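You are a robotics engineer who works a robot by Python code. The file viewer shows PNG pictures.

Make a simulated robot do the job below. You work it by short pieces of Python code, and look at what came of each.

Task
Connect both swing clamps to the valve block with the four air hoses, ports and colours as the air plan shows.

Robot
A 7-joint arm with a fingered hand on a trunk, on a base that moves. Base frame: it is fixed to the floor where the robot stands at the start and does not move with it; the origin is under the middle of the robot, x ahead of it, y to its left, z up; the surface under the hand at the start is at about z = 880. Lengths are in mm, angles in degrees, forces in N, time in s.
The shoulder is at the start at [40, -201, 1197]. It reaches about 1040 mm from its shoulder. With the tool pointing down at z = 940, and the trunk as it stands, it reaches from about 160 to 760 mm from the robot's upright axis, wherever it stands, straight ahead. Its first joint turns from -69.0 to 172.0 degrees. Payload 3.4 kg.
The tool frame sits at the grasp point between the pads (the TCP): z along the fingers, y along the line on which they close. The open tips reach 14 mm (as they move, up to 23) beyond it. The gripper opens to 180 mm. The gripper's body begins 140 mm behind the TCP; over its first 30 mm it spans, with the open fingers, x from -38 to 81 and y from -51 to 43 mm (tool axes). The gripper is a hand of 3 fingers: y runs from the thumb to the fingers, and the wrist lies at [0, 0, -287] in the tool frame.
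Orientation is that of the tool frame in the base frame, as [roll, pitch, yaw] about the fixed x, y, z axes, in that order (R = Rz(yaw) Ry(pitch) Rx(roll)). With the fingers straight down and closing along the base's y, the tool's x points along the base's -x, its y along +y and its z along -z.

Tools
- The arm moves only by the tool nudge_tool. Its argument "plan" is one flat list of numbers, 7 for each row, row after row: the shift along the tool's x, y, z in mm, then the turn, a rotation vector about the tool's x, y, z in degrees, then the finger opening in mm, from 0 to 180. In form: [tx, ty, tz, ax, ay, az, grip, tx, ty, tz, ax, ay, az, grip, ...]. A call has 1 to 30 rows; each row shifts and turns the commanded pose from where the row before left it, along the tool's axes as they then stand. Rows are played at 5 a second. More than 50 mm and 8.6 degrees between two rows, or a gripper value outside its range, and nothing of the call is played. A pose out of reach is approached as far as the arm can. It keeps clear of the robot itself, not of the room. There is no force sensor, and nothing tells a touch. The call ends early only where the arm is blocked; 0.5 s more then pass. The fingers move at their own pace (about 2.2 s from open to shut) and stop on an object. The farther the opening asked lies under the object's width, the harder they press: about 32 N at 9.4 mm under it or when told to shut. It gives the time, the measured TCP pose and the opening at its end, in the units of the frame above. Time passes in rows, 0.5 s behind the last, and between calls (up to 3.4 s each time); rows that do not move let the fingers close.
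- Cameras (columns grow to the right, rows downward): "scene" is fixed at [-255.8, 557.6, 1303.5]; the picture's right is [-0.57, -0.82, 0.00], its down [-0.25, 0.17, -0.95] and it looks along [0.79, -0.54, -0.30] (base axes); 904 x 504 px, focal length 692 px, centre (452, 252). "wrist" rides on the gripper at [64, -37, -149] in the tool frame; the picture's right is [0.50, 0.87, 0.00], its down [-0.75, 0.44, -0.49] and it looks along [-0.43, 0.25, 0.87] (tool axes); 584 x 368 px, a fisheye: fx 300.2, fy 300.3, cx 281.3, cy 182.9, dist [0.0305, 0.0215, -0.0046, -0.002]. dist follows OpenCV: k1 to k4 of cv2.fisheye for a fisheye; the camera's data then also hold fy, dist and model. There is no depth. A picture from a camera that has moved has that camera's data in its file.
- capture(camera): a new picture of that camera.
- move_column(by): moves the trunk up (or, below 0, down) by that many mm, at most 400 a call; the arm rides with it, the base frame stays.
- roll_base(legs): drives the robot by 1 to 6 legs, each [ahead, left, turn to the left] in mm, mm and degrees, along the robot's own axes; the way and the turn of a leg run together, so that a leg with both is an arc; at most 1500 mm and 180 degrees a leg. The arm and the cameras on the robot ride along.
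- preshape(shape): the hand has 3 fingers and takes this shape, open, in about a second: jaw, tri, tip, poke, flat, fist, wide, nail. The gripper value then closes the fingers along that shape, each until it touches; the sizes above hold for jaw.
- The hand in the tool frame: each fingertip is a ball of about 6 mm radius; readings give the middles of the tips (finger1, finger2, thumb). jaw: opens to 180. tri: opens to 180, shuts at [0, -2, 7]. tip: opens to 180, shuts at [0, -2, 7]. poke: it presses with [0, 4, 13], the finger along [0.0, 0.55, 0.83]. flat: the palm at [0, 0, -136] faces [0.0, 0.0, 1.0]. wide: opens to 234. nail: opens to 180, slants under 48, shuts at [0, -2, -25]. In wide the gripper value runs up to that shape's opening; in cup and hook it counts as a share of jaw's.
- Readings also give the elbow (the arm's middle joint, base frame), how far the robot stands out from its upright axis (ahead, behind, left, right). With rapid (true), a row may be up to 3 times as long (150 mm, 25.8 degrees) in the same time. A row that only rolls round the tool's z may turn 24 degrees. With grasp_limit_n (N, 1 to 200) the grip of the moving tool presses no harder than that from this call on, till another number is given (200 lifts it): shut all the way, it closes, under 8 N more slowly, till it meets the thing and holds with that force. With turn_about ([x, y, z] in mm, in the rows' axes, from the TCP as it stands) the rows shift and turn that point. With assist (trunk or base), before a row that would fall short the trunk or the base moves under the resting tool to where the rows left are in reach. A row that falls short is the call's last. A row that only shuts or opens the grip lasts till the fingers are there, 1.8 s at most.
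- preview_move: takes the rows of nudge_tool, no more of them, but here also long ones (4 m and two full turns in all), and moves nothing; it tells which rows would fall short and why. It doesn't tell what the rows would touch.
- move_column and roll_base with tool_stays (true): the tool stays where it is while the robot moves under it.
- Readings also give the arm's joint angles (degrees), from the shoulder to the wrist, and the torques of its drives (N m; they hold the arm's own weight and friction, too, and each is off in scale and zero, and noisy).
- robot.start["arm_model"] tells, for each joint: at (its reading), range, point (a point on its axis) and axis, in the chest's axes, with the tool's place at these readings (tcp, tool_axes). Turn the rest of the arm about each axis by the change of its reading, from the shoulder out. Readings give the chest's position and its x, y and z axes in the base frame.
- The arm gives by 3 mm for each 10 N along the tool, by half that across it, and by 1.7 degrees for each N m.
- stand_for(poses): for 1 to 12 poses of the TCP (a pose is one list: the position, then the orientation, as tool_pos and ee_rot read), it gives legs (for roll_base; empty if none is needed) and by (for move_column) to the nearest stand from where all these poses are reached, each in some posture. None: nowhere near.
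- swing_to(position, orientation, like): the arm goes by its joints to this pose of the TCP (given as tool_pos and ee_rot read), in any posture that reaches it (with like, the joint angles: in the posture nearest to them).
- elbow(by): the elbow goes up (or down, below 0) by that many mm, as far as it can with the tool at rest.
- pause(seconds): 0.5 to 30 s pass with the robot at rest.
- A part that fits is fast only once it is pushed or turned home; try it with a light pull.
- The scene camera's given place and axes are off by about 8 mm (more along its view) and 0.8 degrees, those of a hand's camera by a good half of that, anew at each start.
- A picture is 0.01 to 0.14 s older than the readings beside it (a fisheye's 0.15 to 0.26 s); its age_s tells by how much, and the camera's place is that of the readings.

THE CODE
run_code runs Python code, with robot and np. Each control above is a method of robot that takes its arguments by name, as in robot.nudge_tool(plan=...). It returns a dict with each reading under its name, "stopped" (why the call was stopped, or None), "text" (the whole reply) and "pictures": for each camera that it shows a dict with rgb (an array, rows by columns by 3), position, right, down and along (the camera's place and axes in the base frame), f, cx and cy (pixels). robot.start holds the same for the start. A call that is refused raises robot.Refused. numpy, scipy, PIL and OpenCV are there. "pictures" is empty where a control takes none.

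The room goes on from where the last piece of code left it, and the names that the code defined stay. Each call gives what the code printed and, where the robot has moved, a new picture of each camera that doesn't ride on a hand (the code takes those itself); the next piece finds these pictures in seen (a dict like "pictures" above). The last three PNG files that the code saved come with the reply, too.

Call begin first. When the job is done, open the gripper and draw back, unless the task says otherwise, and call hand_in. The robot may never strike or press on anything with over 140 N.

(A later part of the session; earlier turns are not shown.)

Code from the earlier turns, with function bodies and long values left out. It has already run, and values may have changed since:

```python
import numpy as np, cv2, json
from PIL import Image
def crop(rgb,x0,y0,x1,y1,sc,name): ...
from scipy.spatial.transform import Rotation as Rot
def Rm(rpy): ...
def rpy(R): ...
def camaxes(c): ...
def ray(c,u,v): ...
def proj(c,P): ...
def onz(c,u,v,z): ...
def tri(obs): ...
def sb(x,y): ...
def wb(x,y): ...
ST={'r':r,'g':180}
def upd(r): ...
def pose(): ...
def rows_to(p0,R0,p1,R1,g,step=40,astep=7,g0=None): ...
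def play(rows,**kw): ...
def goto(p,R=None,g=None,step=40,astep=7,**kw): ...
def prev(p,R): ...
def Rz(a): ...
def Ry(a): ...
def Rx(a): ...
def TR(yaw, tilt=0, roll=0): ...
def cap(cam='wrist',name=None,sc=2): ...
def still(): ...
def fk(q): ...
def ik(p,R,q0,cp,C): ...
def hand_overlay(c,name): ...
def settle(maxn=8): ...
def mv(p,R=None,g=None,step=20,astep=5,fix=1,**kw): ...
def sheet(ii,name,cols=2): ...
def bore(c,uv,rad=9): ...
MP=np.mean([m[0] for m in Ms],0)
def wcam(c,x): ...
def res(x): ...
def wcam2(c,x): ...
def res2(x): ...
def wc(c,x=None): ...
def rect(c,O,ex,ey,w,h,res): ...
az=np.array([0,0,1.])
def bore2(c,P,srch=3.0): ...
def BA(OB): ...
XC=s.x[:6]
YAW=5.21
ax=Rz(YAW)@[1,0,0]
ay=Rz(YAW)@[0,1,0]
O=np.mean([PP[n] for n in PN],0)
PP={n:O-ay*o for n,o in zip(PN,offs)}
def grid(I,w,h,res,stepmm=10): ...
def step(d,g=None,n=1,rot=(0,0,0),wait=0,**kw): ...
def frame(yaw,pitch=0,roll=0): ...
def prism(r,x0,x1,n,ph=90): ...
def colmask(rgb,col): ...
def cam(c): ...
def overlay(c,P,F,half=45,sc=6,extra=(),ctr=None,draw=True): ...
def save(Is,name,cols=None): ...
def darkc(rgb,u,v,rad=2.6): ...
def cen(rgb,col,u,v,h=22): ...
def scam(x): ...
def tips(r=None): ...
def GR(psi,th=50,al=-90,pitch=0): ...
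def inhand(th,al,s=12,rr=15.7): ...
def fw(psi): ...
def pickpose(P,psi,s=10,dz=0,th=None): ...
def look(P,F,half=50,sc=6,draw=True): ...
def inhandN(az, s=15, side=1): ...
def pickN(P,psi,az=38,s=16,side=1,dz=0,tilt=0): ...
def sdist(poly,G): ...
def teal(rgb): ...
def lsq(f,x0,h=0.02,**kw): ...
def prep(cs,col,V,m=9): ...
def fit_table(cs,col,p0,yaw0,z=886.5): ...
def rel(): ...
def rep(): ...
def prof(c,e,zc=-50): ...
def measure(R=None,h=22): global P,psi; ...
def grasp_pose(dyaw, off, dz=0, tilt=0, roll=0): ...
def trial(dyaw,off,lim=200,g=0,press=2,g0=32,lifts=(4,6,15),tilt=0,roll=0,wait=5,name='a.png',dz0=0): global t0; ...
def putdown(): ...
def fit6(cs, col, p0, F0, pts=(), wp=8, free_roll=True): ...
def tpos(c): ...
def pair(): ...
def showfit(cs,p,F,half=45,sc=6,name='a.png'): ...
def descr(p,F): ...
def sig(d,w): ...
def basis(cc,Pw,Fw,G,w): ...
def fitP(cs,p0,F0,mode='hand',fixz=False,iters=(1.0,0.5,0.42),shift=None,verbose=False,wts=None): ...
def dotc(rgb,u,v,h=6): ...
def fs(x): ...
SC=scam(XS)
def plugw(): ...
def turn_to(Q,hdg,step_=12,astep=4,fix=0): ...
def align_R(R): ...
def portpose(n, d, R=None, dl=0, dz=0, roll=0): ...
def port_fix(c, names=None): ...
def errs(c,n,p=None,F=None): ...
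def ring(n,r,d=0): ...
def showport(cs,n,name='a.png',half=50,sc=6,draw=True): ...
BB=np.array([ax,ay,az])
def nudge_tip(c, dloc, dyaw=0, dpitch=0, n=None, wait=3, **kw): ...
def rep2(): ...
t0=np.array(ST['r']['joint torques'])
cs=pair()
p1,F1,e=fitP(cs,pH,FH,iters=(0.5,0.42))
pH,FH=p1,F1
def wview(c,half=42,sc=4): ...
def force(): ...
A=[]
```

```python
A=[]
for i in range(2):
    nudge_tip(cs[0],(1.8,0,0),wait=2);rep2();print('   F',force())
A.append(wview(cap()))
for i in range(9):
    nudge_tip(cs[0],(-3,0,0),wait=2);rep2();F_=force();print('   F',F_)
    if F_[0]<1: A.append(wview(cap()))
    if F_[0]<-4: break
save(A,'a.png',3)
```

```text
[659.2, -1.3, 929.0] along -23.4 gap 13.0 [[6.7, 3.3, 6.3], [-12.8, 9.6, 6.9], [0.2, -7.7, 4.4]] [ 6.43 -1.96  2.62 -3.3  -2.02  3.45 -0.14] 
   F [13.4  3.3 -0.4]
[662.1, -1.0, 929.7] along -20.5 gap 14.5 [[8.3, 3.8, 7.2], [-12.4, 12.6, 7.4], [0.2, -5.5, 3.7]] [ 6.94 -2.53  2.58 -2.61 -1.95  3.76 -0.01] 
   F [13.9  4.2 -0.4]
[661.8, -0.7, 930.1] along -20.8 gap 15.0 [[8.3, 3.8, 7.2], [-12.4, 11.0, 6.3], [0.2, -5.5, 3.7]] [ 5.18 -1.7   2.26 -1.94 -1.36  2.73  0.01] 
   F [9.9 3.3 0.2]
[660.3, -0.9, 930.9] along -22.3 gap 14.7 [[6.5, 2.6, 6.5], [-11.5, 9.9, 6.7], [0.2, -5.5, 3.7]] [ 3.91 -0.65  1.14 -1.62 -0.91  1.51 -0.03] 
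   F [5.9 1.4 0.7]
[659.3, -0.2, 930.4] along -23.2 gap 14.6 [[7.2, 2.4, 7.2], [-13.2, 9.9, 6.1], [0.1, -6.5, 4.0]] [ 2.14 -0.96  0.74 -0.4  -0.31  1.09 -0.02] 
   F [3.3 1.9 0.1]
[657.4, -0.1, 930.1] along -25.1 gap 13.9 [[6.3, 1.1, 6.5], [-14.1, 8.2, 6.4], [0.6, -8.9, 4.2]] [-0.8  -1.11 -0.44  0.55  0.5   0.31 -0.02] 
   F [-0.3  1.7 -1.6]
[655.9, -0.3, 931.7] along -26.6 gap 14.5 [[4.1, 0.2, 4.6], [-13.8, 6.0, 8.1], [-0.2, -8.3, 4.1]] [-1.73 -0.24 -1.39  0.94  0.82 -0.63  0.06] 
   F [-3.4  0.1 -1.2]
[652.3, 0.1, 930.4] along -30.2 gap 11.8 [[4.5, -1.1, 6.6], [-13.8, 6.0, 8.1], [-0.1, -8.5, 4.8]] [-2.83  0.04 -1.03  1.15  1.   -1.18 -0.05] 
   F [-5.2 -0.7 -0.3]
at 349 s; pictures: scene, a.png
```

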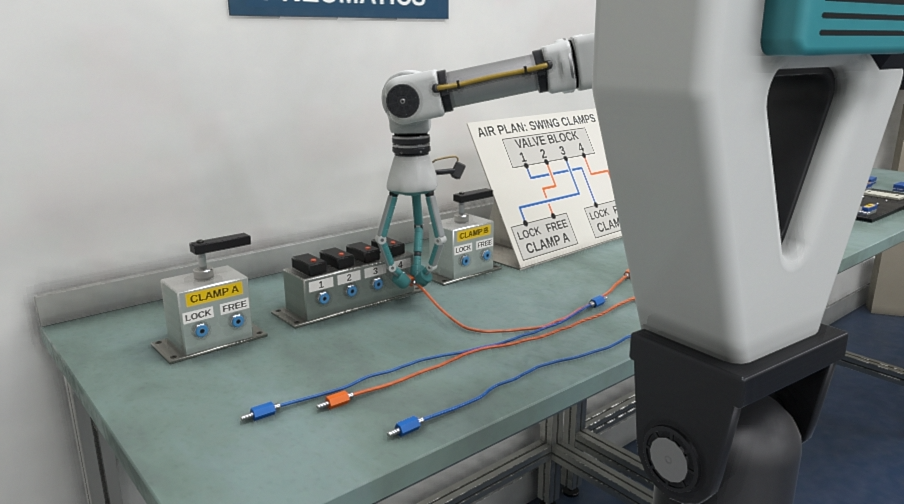

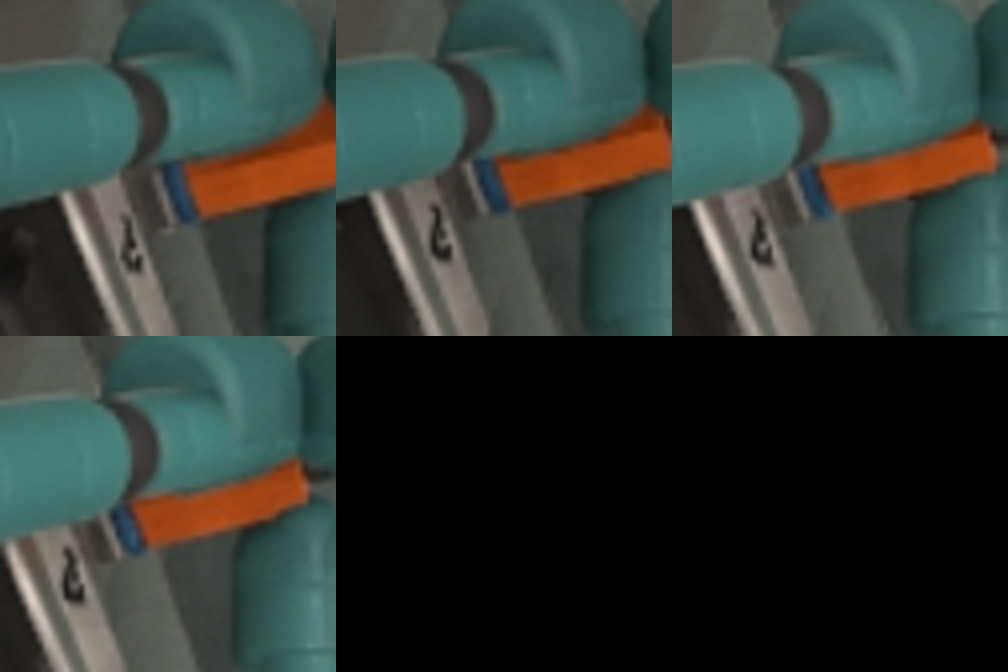

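```python
step((0,0,0),g=24,wait=2);rep2();print(force())
step(BB.T@[-4,0,16],n=3,wait=1);print(force())
step(BB.T@[-40,0,35],n=4);settle()
step((0,0,0),g=90,grasp_limit_n=200)
c=cap();cS=cap('scene')
def seatfit(cs,n):
    p,F,e=fitP(cs,PP[n]-13*ax,frame(YAW,0,0),mode='w');print(n,'centre',(BB@(p-PP[n])).round(2),rpy(frame(YAW).T@F).round(1),e);return p,F
p,F=seatfit([c,cS],'4')
save([overlay(c,p,F,half=40,sc=6,draw=False),overlay(cS,p,F,half=20,sc=12,draw=False)],'a.png')
mv((540,-200,1060),TR(-10,0),g=90,fix=0)
mv((500,-330,1030),TR(-40,0),g=120,fix=0);c=cap(name='b.png');print(ST['r']['joint angles'])
```

```text
[650.2, -0.7, 929.9] along -32.3 gap 24.7 [[16.5, 8.6, 6.5], [-15.2, 8.4, 7.2], [-0.4, -18.2, 7.3]] [-0.3  -0.27 -0.16 -0.36 -0.03  0.12  0.02] 
[ 0.5  0.1 -0.8]
[-0.3  0.4  1.1]
4 centre [-14.43   0.22  -0.26] [-12.1  -3.4  -0.9] [7.0, 9.1]
off by [ 0.1 -1.7 -0.6] 0.4
off by [1.  0.9 2. ] 0.3
[94.5, 74.9, -92.1, 107.8, 91.0, -91.0, -17.2]
at 362 s; pictures: scene, a.png, b.png
```

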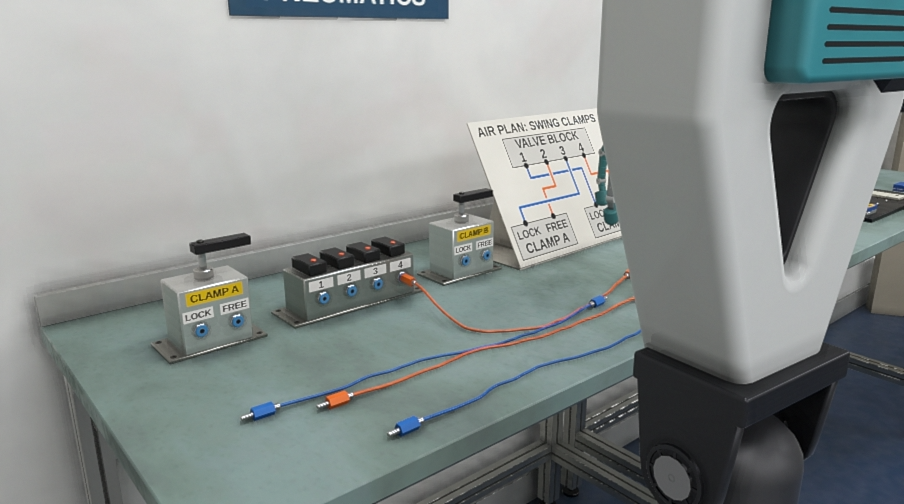

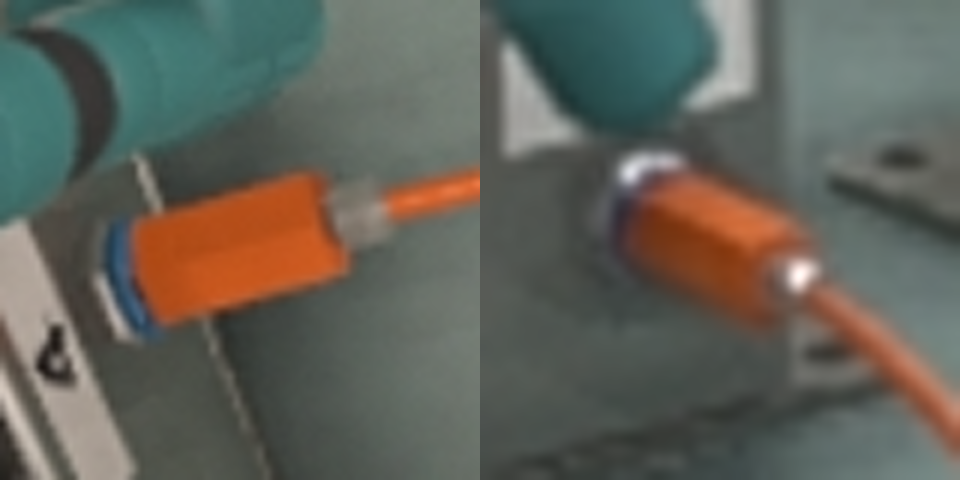

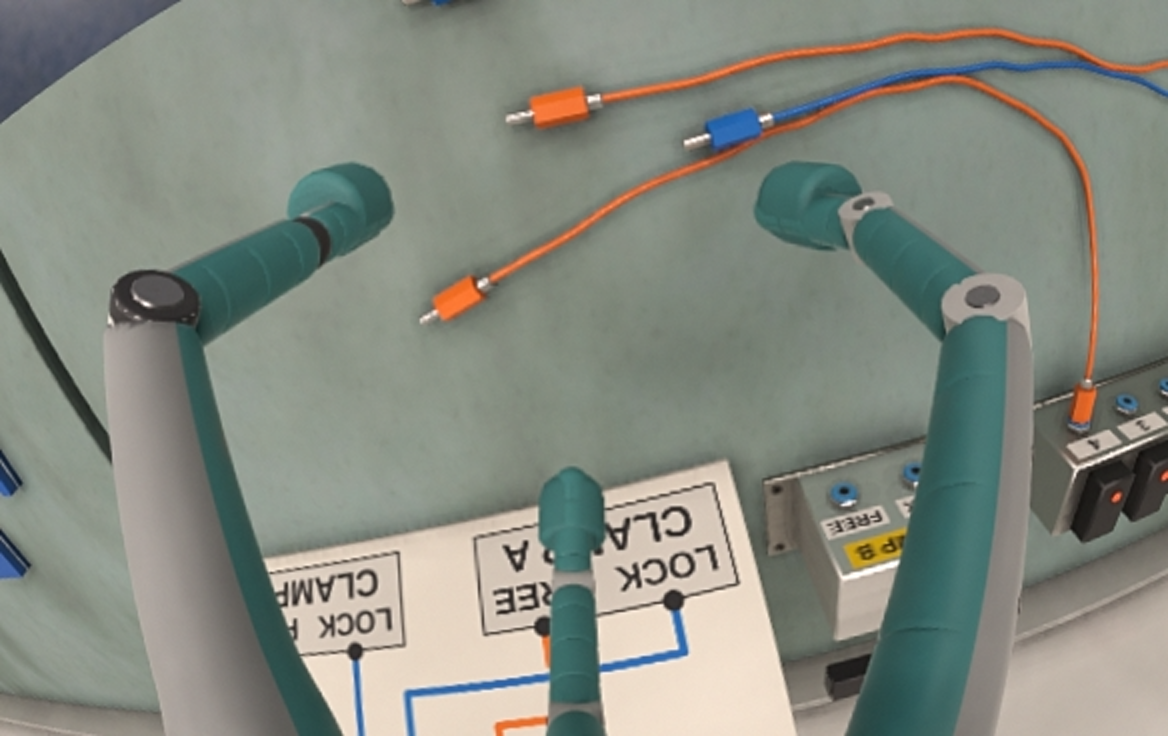

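```python
def from_px(c,a,b):
    A=onz(cam(c),*wb(*a),886.8);B=onz(cam(c),*wb(*b),886.8);d=B-A;return A,np.degrees(np.arctan2(d[1],d[0]))
print('board corner',onz(cam(c),*wb(727,461),882))
P,psi=from_px(c,(460,298),(421,321));print(P,psi)
P,psi,e=fit_table([c],'o',P,psi);print(P,psi,e)
COLR='o'
trial(54,(-4.5,-3.0),lim=10,g0=32)
```

```text
board corner [ 690.57 -254.21  882.  ]
[ 544.68 -396.86  886.8 ] -69.6057859709706
[ 544.69 -398.05  886.5 ] -68.70104905682616 0.12
plug [ 544.21 -396.24  886.5 ] -68.9 0.056
[539.8, -392.0, 894.4] gap 32.0 [[19.2, 10.8, 6.6], [-19.3, 10.5, 7.3], [0.7, -23.0, 6.5]] [[-25.5, -11.9, 1.3], [-2.8, 19.2, 0.7], [12.7, -16.6, 1.4]] [-3.9 -0.1 -1.5  0.7  0.4  0.1 -0.1]
[539.9, -392.7, 894.0] gap 15.7 [[9.6, 3.9, 6.3], [-15.2, 8.6, 6.4], [0.2, -9.0, 6.4]] [[-13.6, -8.3, 1.2], [-3.0, 14.6, 1.1], [2.3, -8.1, 1.1]] [-2.6  0.2 -1.3  0.4  0.4 -0.2 -0. ]
[539.0, -394.2, 896.6] gap 15.4 [[7.6, 6.6, 6.2], [-16.1, 8.9, 7.0], [0.2, -9.0, 6.4]] [[-13.6, -6.5, 3.9], [-1.6, 14.1, 3.1], [3.4, -9.5, 3.7]] [ 0.1  0.  -0.2  0.4 -0.  -0.   0.1]
[539.3, -394.9, 900.8] gap 13.2 [[9.0, 4.7, 6.4], [-13.6, 8.7, 7.0], [-0.4, -9.9, 6.3]] [[-12.1, -8.7, 7.9], [-2.2, 12.0, 7.3], [5.3, -9.6, 8.0]] [ 0.1 -0.1 -0.2  0.6 -0.  -0.1  0. ]
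[539.6, -394.5, 916.4] gap 13.2 [[9.0, 4.7, 6.4], [-13.6, 8.7, 7.0], [-0.4, -9.9, 6.3]] [[-12.3, -8.3, 23.5], [-2.4, 12.4, 22.9], [5.0, -9.1, 23.6]] [-0.9 -0.6 -0.7  0.2 -0.  -0.  -0. ]
at 377 s; pictures: scene, a.png
```

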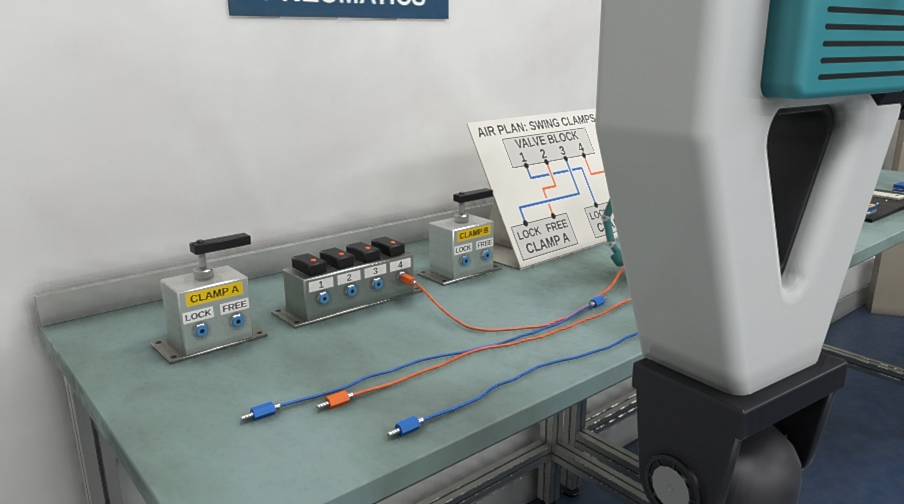

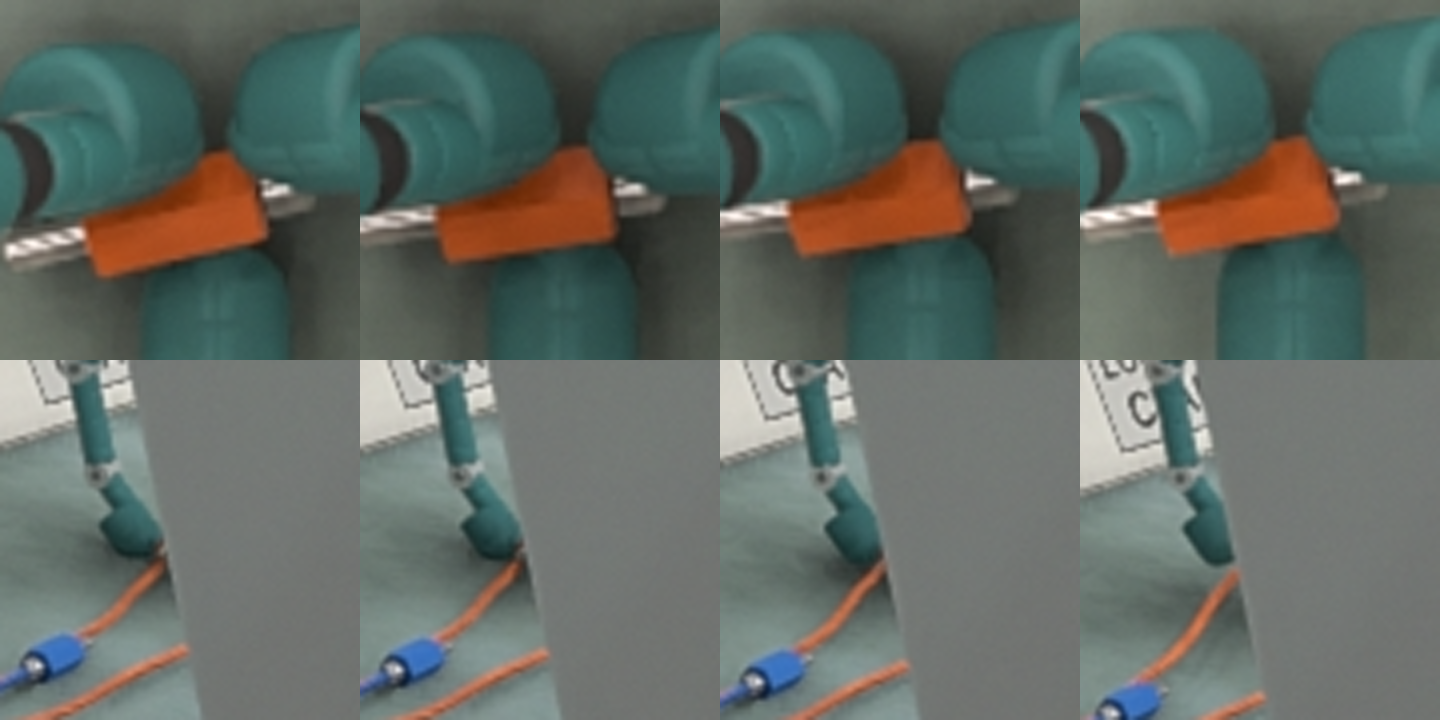

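```python
def guess(side=1):
    T=np.array(ST['r']['fingertips']);R=pose()[1];F=R.T@frame(psi)
    B=T[1] if side==1 else T[0];m=(T[2]+B)/2;C_=T[0] if side==1 else T[1]
    p=m+F[:,0]*((C_-m)@F[:,0]+17.3)+F[:,1]*side*0.8;p[2]=7.5
    return p,F
pH,FH=guess();c=cap()
pH,FH,e=fitP([c],pH,FH,iters=(1.5,1.0,0.5));descr(pH,FH);A=[overlay(c,tpos(c)+c['tR']@pH,c['tR']@FH,half=45,sc=5)]
turn_to((570,-340,955),-45,step_=10)
turn_to((600,-230,950),5,step_=10)
turn_to((610,-190,935),45,step_=10);rep2()
cs=pair();pH,FH,e=fitP(cs,pH,FH);print(e);descr(pH,FH);showfit(cs,pH,FH);save(A,'b.png')
```

```text
in hand [-10.64  -1.25  10.19] heading -64.1 pitch 1.8 roll 0.3 tips in plug [[-17.1, -11.1, 4.4], [-5.6, 8.7, 3.3], [0.1, -13.4, 4.0]]
off by [-1.71  0.42 -0.81] 0.5
off by [ 1.82  1.65 -0.64] 0.4
[608.6, -201.7, 945.3] along -92.0 gap 14.2 [[9.0, 4.7, 6.4], [-14.8, 8.9, 7.0], [-0.2, -9.9, 6.9]] [ 5.55 -1.03 -0.29  0.63 -0.05  0.01  0.02] 
[6.9, 9.3]
in hand [-10.25  -2.17   9.1 ] heading 43.3 pitch 3.7 roll -1.7 tips in plug [[-17.2, -10.8, 3.6], [-5.6, 10.4, 2.8], [-0.1, -12.7, 1.9]]
at 387 s; pictures: scene, a.png, b.png
```

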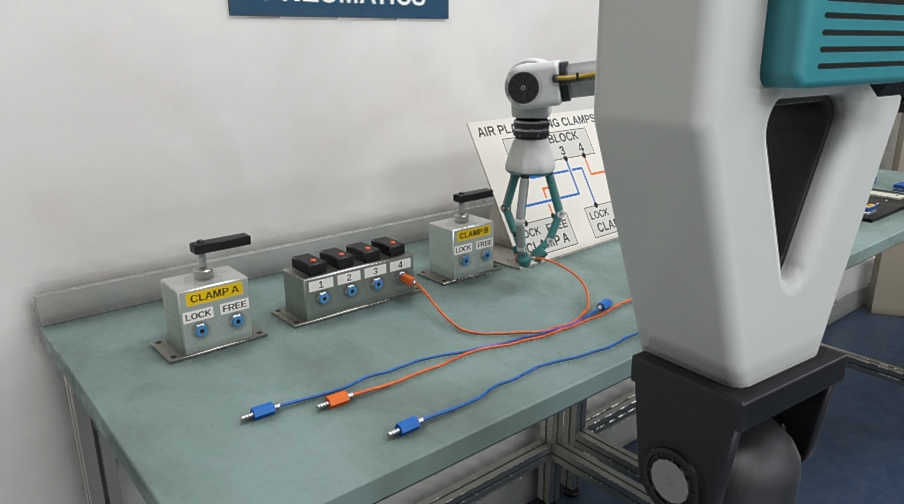

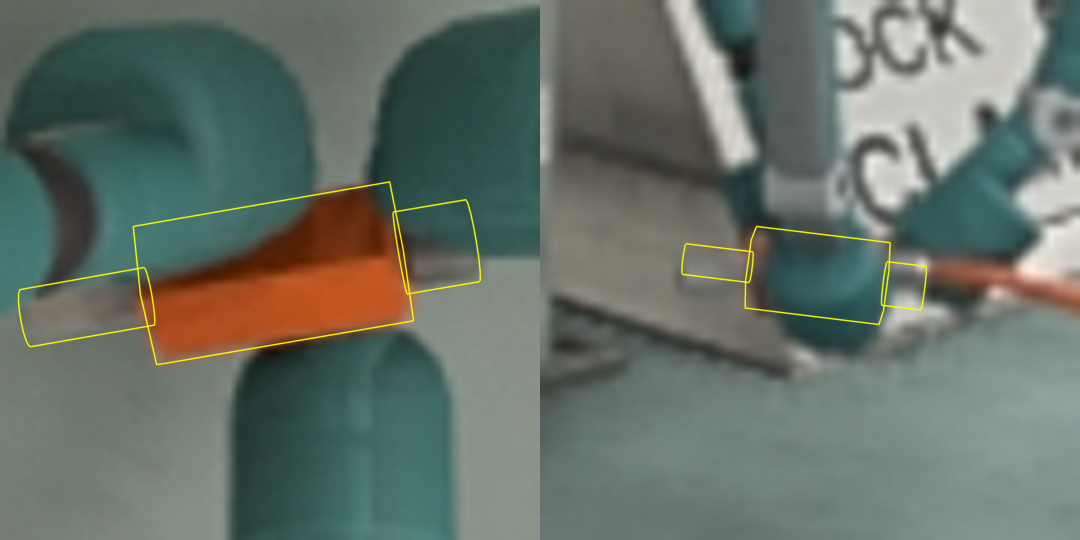

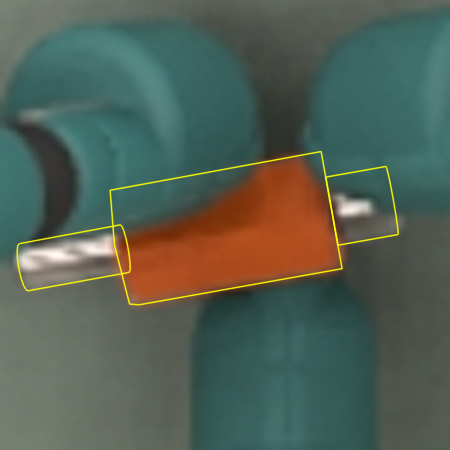

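```python
turn_to((560,-140,925),55,step_=10)
ca=pair()
turn_to((555,-135,925),80,step_=10)
cb=pair();rep2()
cs=ca+cb
F0=FH@Ry(5);pH,FH,e=fitP(cs,pH-[0,0,1],F0);print(e);descr(pH,FH)
def showS(cs,name='a.png'):
    save([overlay(c,tpos(c)+c['tR']@pH,c['tR']@FH,half=48 if c.get('model') else 24,sc=5 if c.get('model') else 10,draw=d) for c in cs for d in ((True,) if c.get('model') else (True,False))],name,3)
showS(cs)
```

```text
off by [-1.08 -0.99  1.25] 0.4
off by [ 1.12 -0.05 -2.02] 0.3
[561.2, -144.2, 932.1] along -134.0 gap 13.4 [[8.4, 4.6, 6.5], [-13.8, 9.6, 6.8], [0.0, -10.2, 6.5]] [ 3.25 -1.11  0.46  1.08 -0.05  0.02  0.06] 
[7.5, 8.8, 7.3, 9.0]
in hand [-9.87 -1.68  9.41] heading 82.7 pitch -0.4 roll -2.1 tips in plug [[-16.8, -9.6, 2.5], [-5.9, 10.3, 2.9], [-0.1, -13.1, 2.5]]
at 395 s; pictures: scene, a.png
```

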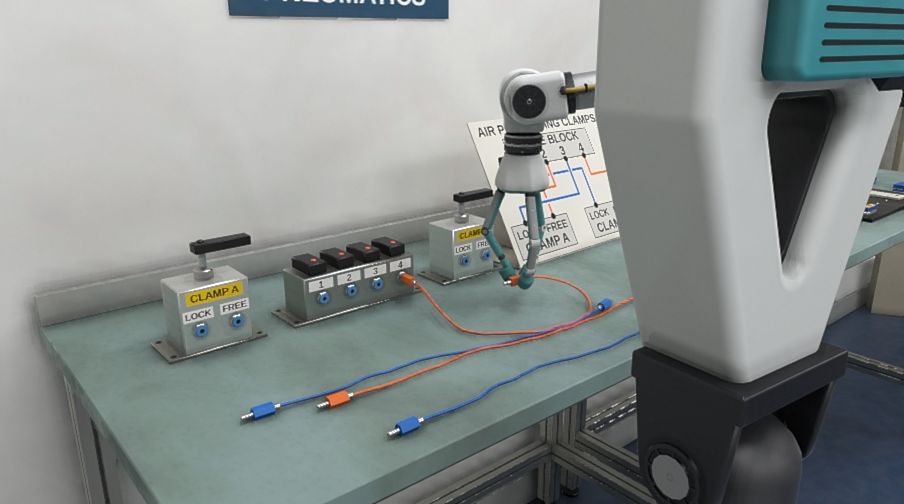

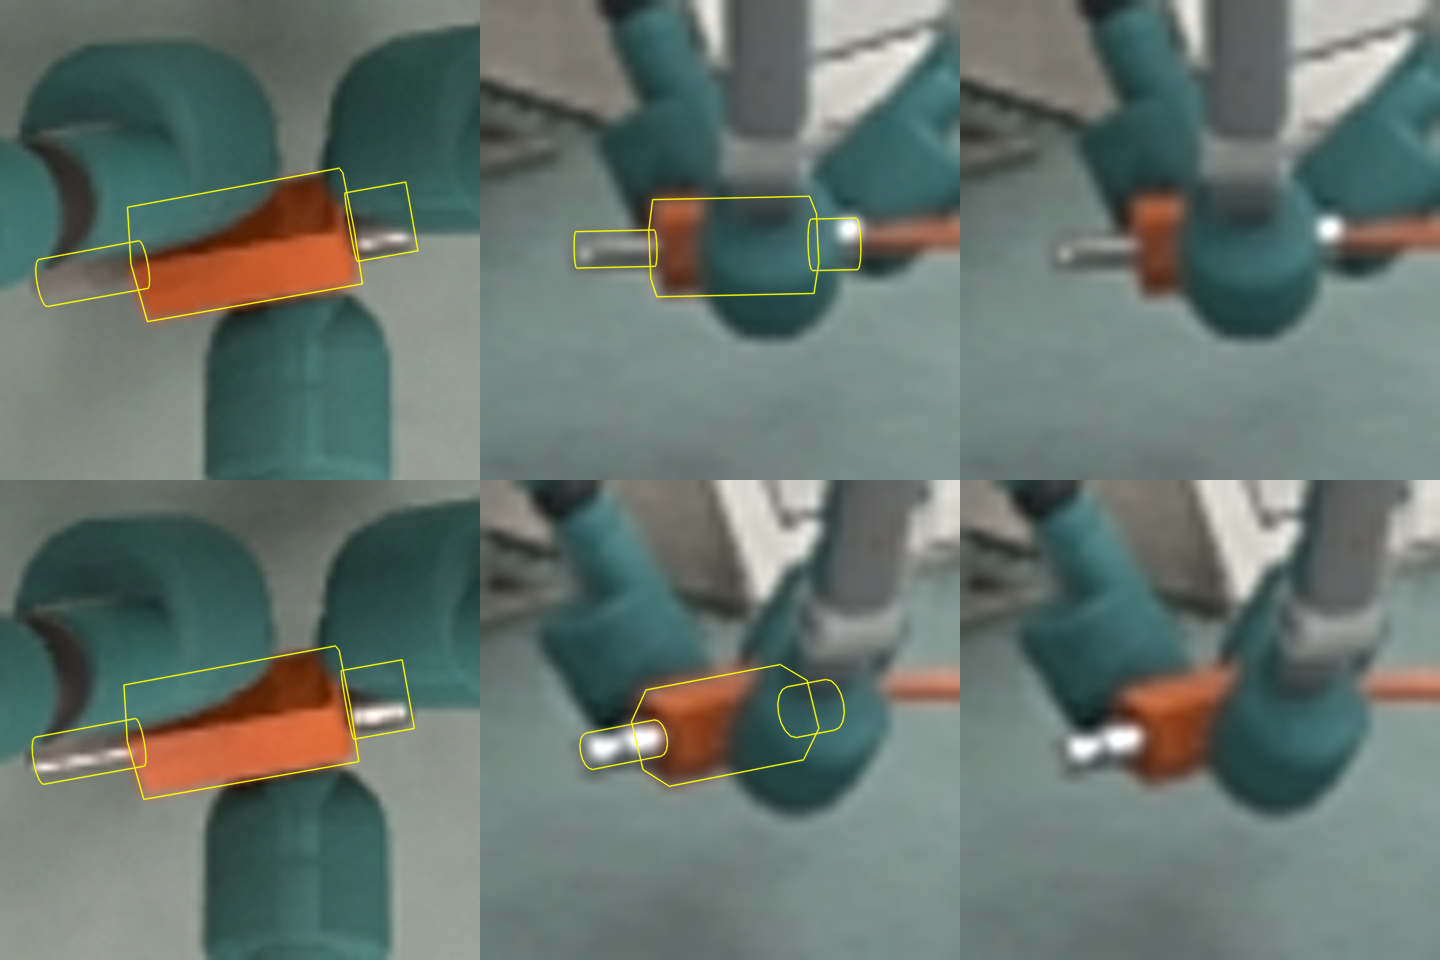

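```python
o_,d_=ray(SC,468,123);cn=np.array([690.6,-254.2,882]);print('board top-left',o_+d_*(ay@(cn-o_))/(ay@d_))
FH=FH@Ry(1.0)
def refit(c,prior=True):
    # wrist-only refit; keep the unseen depth and pitch from before
    global pH,FH
    p1,F1,e=fitP([c],pH,FH,iters=(0.8,0.45))
    camp=MP+XC[:3];t0_=pH+26*FH[:,0];b0=pH-13*FH[:,0];out=[]
    for old,new in ((t0_,p1+26*F1[:,0]),(b0,p1-13*F1[:,0])):
        d=new-camp;d/=np.linalg.norm(d);out.append(camp+d*(old[2]-camp[2])/d[2])
    n=out[0]-out[1];n/=np.linalg.norm(n);v=np.cross(F1[:,0],n);F2=Rot.from_rotvec(v).as_matrix()@F1
    p2=(out[0]*13+out[1]*26)/39;print('refit shift',(FH.T@(p2+26*n-t0_)).round(1),'free fit tip',(FH.T@(p1+26*F1[:,0]-t0_)).round(1),e);pH,FH=p2,F2
turn_to((610,-175,930),20,step_=10)
p,R=portpose('BF',-16,roll=15);mv(p,R,step=8,astep=3,fix=0);rep2()
cs=pair();refit(cs[0]);errs(cs[0],'BF');showport(cs,'BF')
Image.fromarray(cv2.resize(cs[0]['rgb'],None,fx=2,fy=2,interpolation=cv2.INTER_CUBIC)).save('b.png')
```

```text
board top-left [ 838.82 -240.68 1143.33]
[650.8, -197.6, 926.5] along -49.6 gap 15.0 [[8.8, 5.4, 5.8], [-13.1, 8.6, 5.9], [0.4, -9.6, 5.7]] [ 7.36 -0.03 -0.67  0.73  0.13  0.09  0.01] 
refit shift [0.3 0.3 0. ] free fit tip [ 0.8  1.8 -3. ] [6.8]
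tip rel port (depth,left,up) [-15.91  -0.14  -0.99] yaw 0.6 pitch -0.2
at 402 s; pictures: scene, a.png, b.png
```

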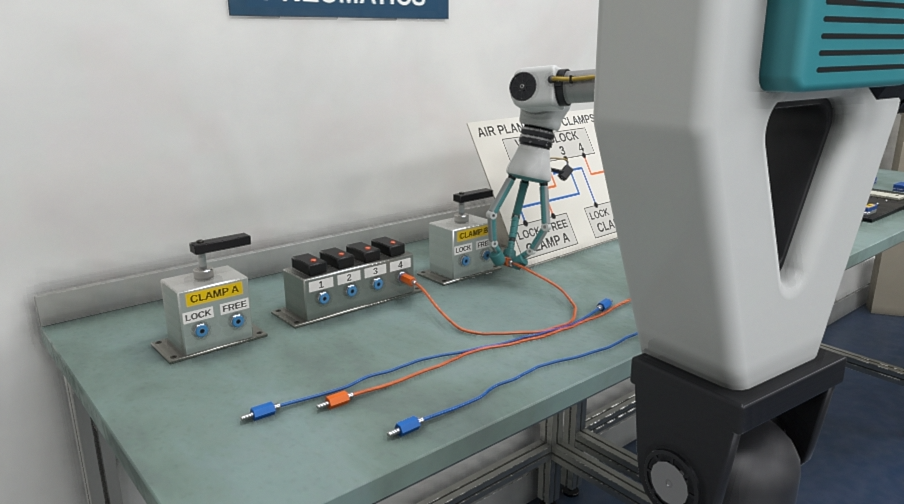

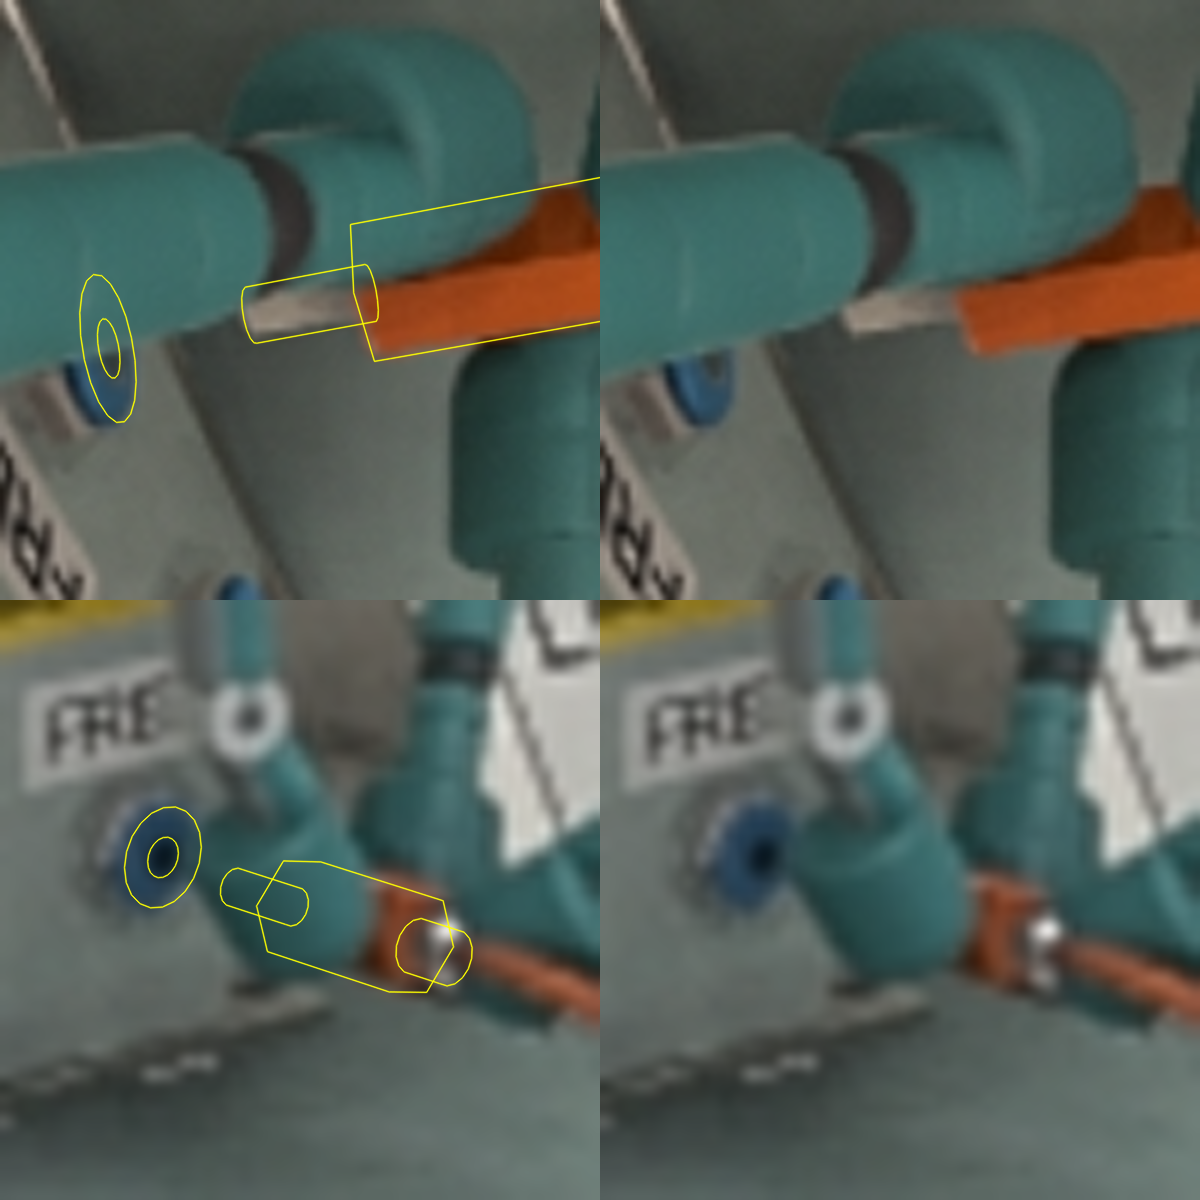

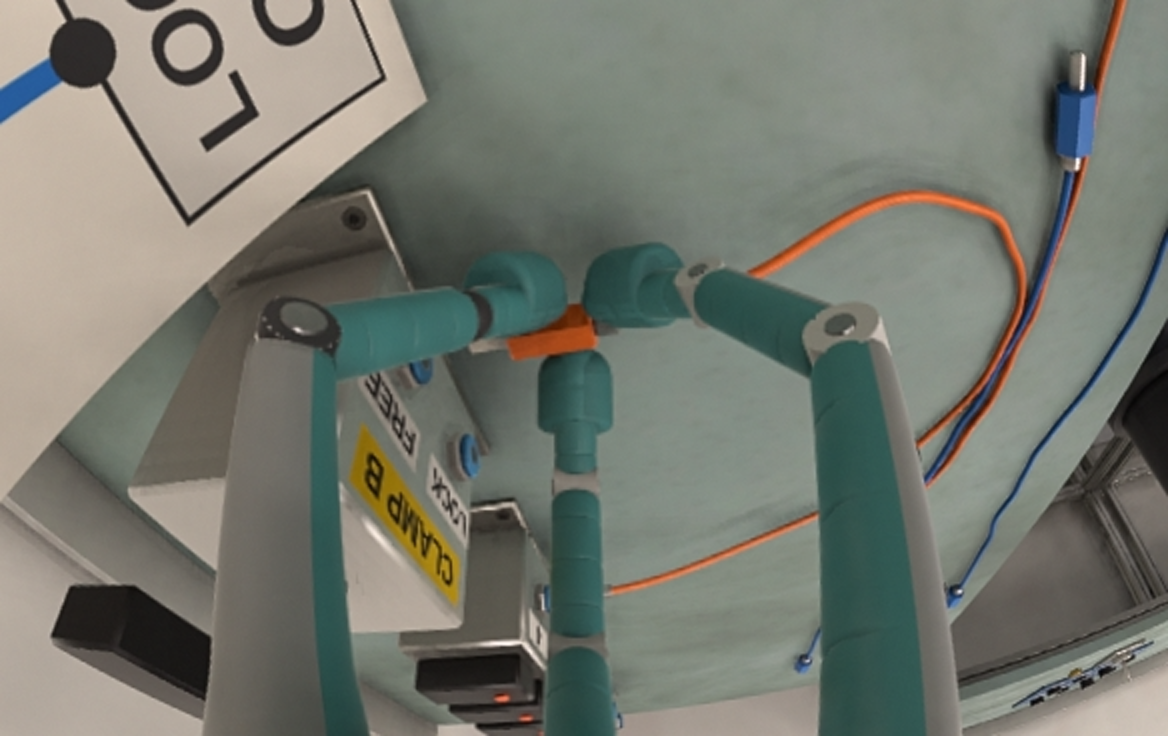

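```python
nudge_tip(cs[0],(13,0.6,1.3),-0.5);settle();t0=np.array(ST['r']['joint torques']);rep2()
cs=pair();errs(cs[0],'BF');showport(cs,'BF')
```

```text
[662.3, -193.6, 929.5] along -37.8 gap 14.1 [[8.0, 4.6, 6.4], [-13.0, 8.8, 6.9], [-0.6, -7.2, 6.3]] [0. 0. 0. 0. 0. 0. 0.] 
tip rel port (depth,left,up) [-3.45  1.42  2.26] yaw 0.3 pitch 0.1
at 405 s; pictures: scene, a.png
```

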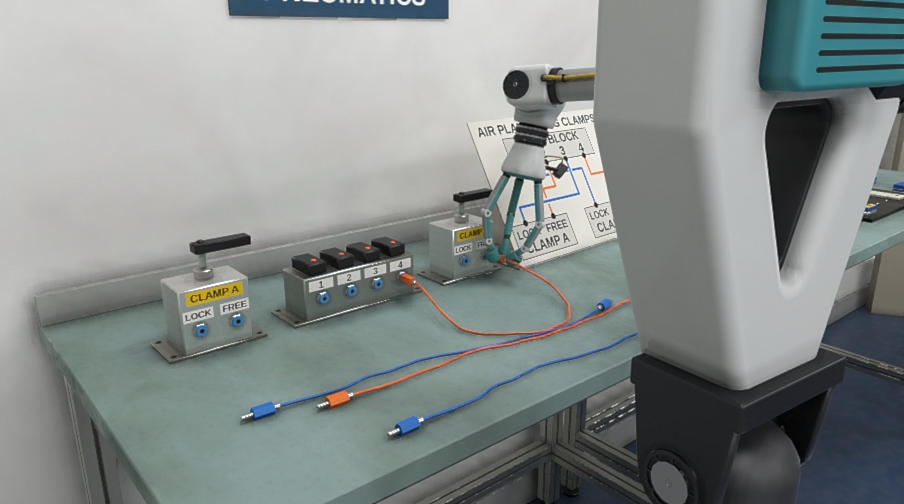

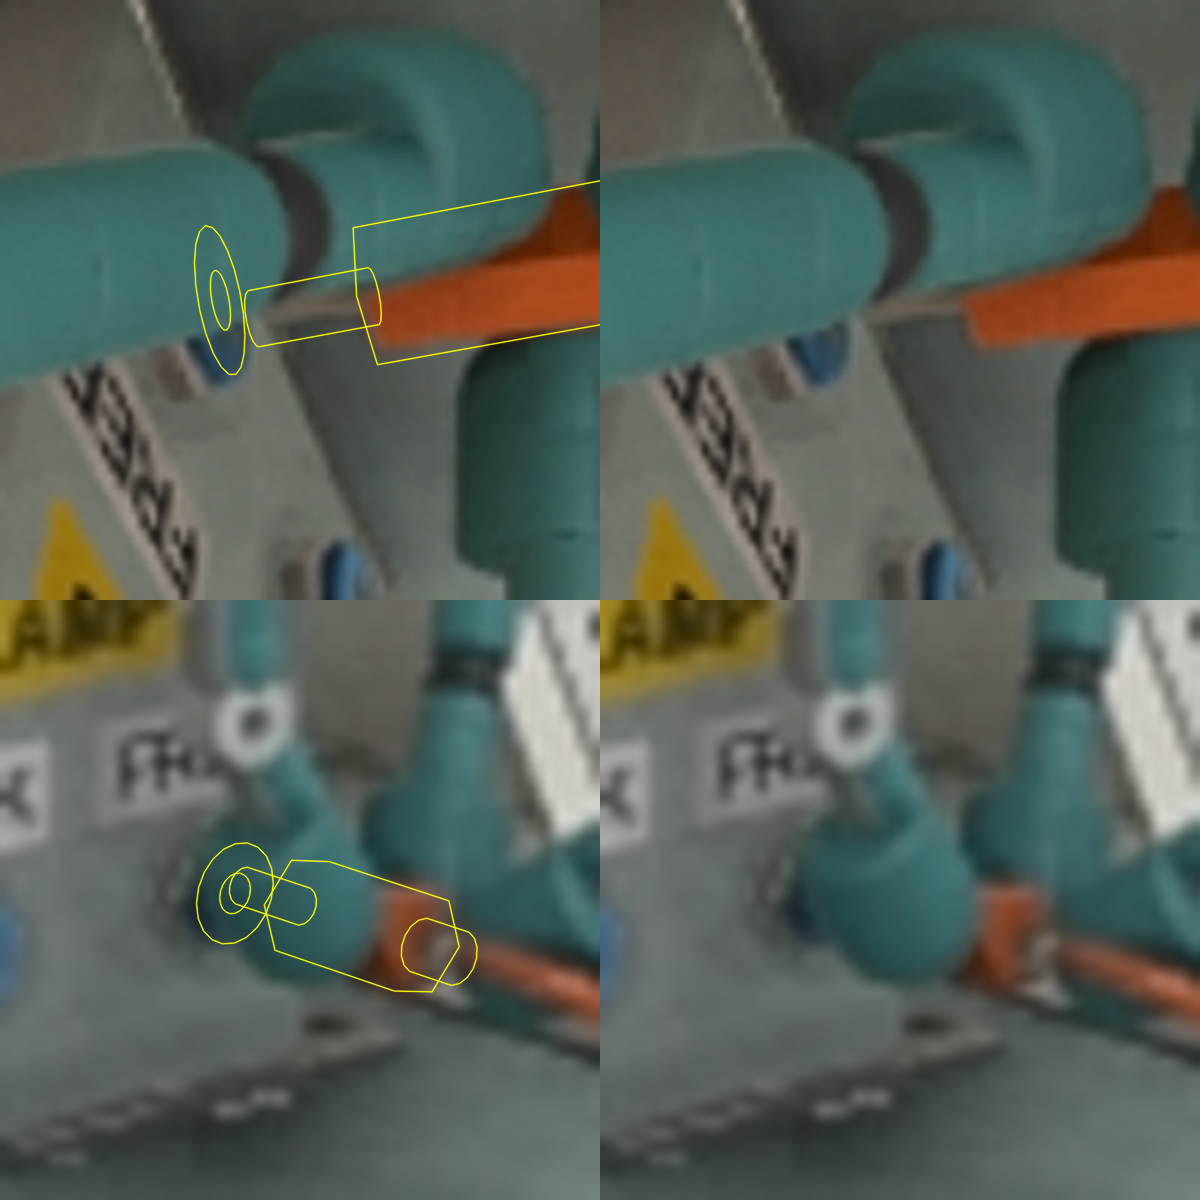

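```python
Pw,Fw=plugw();R=Rot.from_rotvec(-ax*15,degrees=True).as_matrix()@pose()[1]
Q=Pw-ax*55;Q[2]=890
play(rows_to(*pose(),Q-R@pH,R,0,step=12,astep=4)+[[0]*7]*2);rep2()
c=cap(name='a.png')
```

```text
[609.8, -197.4, 899.4] along -90.4 gap 14.0 [[8.0, 4.6, 6.4], [-12.7, 7.3, 6.7], [-0.6, -7.2, 6.3]] [-2.18 -0.36  0.73 -0.57 -0.17 -0.07  0.05]
at 407 s; pictures: scene, a.png
```

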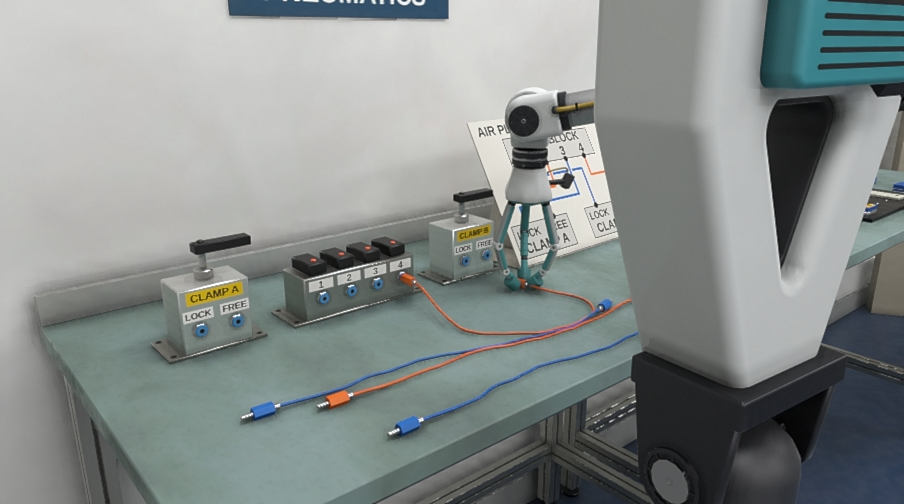

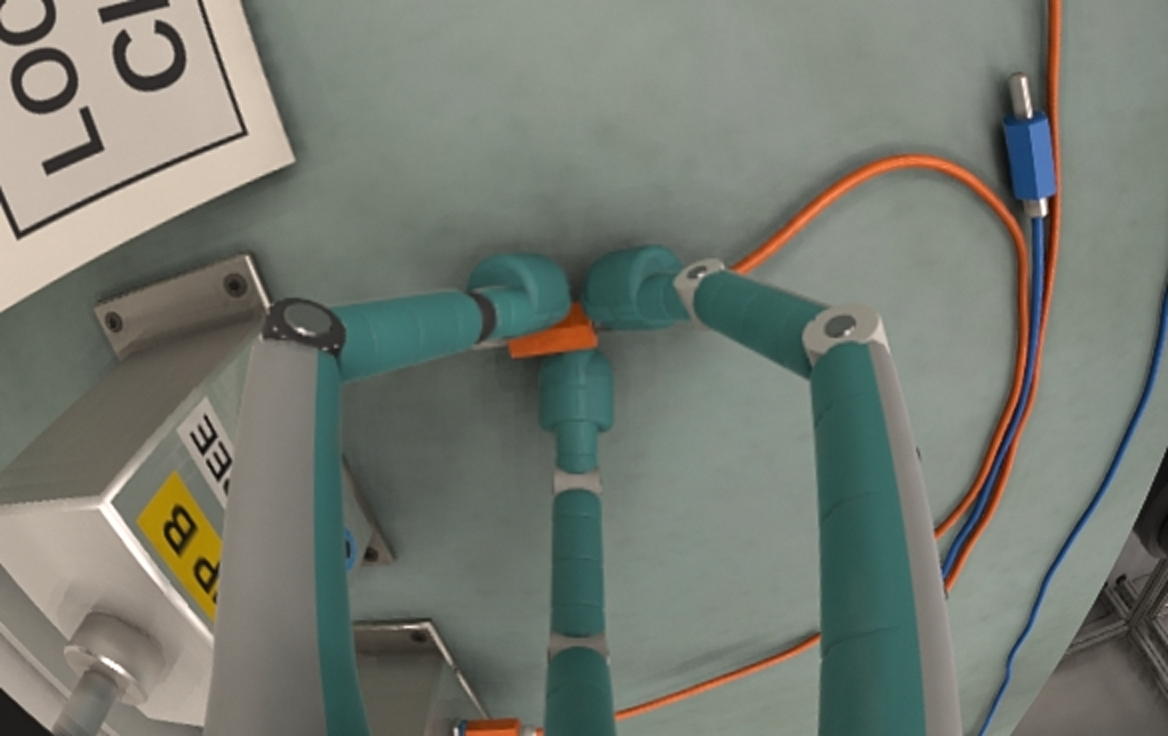

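```python
Pw,Fw=plugw()
step((0,0,-2),wait=1);step((0,0,0),g=34,grasp_limit_n=200);step((-10,0,22),n=3);step((0,0,0),g=60);settle()
c=cap();P,psi,e=fit_table([c],'o',Pw,YAW);print(P,psi,e)
save([overlay(c,P,frame(psi),half=70,sc=4)],'a.png')
```

```text
[ 613.67 -189.45  886.5 ] 36.339279471776806 0.123
at 412 s; pictures: scene, a.png
```

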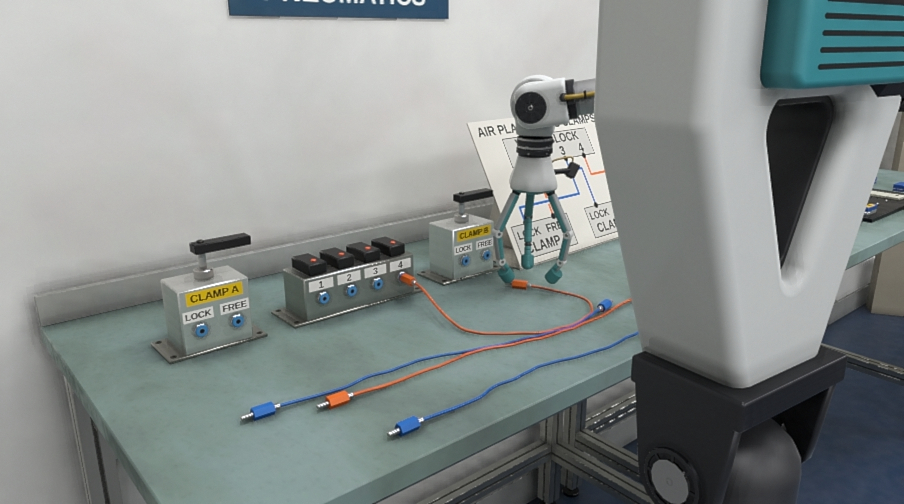

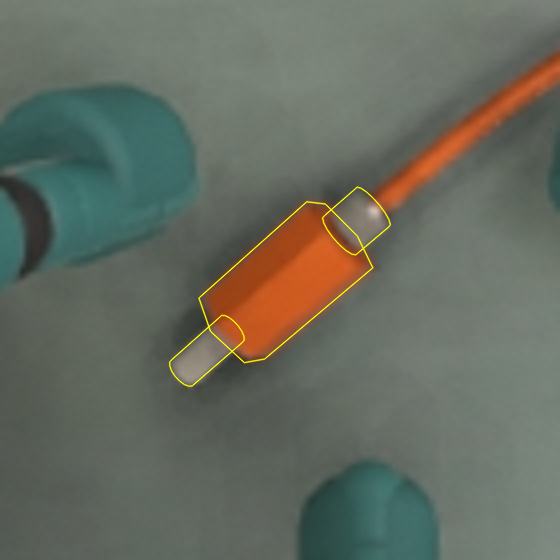

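```python
def pick(side=1,lim=10,press=3.5,g0=32,off=(-4.5,3.0),azi=36,lift=(5,20)):
    global P,psi,t0,pH,FH
    dyaw=90-side*azi;of=(off[0],-side*off[1])
    p,R=grasp_pose(dyaw,of,17);mv(p,R,g=g0+8,fix=0)
    c=cap();P1,psi1,e=fit_table([c],COLR,P,psi);print('plug',P1,round(psi1,1),e)
    P=(P+P1)/2 if np.linalg.norm(P-P1)<2 else P1;psi=psi1 if abs(psi1-psi)>4 else (psi+psi1)/2
    p,R=grasp_pose(dyaw,of,17)
    d=p-tpos(c);rv=Rot.from_matrix(R@c['tR'].T).as_rotvec(degrees=True)
    step(d,g=g0,rot=rv,n=2,wait=3);t0=np.array(ST['r']['joint torques'])
    step((0,0,-17-press),n=4,wait=3);rep()
    step((0,0,0),g=0,wait=0,grasp_limit_n=lim);step((0,0,0),wait=5);rep()
    c0=cap();A=[c0]
    for l in lift: step((0,0,l),n=max(2,int(l/4)),wait=2);rep();A.append(cap())
    pH,FH=guess(side);pH,FH,e=fitP([A[-1]],pH,FH,iters=(1.5,1.0,0.5));descr(pH,FH)
    T=np.array(ST['r']['fingertips']);print('pinch width %.1f'%np.linalg.norm(T[2]-T[1 if side==1 else 0]))
    save([overlay(c,tpos(c)+c['tR']@pH,c['tR']@FH,half=48,sc=4,draw=(c is A[-1])) for c in A],'a.png')
pick()
cs=pair();showS(cs,'b.png')
```

```text
off by [ 0.28  0.34 -1.9 ] 0.2
plug [ 613.12 -190.23  886.5 ] 36.2 0.055
[611.5, -194.8, 893.1] gap 32.9 [[20.0, 10.9, 6.7], [-19.2, 11.5, 6.9], [-0.1, -22.2, 7.0]] [[-25.1, -12.7, -0.0], [-2.5, 19.4, -0.3], [13.5, -15.9, -0.4]] [-5.  -0.1 -2.2 -0.6  0.2  0.4 -0.1]
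[612.1, -194.5, 893.9] gap 19.2 [[8.5, 3.0, 4.9], [-15.1, 8.1, 6.1], [0.1, -11.0, 5.2]] [[-11.2, -8.1, 2.5], [-1.5, 14.0, 1.3], [5.0, -9.5, 2.2]] [-3.4 -0.2 -2.1 -0.1  0.1  0.2  0. ]
[611.1, -196.8, 897.2] gap 18.2 [[6.3, 4.9, 6.0], [-16.1, 8.0, 7.0], [0.1, -11.0, 5.2]] [[-13.6, -6.5, 4.7], [-3.0, 13.5, 3.7], [2.9, -10.8, 5.5]] [ 0.1 -0.4 -0.6  0.5 -0.   0.   0. ]
[612.6, -193.7, 916.1] gap 19.0 [[8.7, 3.9, 5.9], [-13.5, 8.8, 5.8], [-0.1, -12.3, 5.9]] [[-11.2, -7.4, 23.7], [-2.1, 13.5, 23.8], [7.1, -9.8, 23.7]] [-1.1 -0.1 -0.2  0.5  0.   0.  -0. ]
in hand [-11.95  -3.    10.57] heading 39.6 pitch -1.1 roll -1.4 tips in plug [[-18.5, -11.7, 4.0], [-8.2, 8.6, 4.8], [-0.4, -15.2, 4.3]]
pinch width 25.0
at 423 s; pictures: scene, a.png, b.png
```

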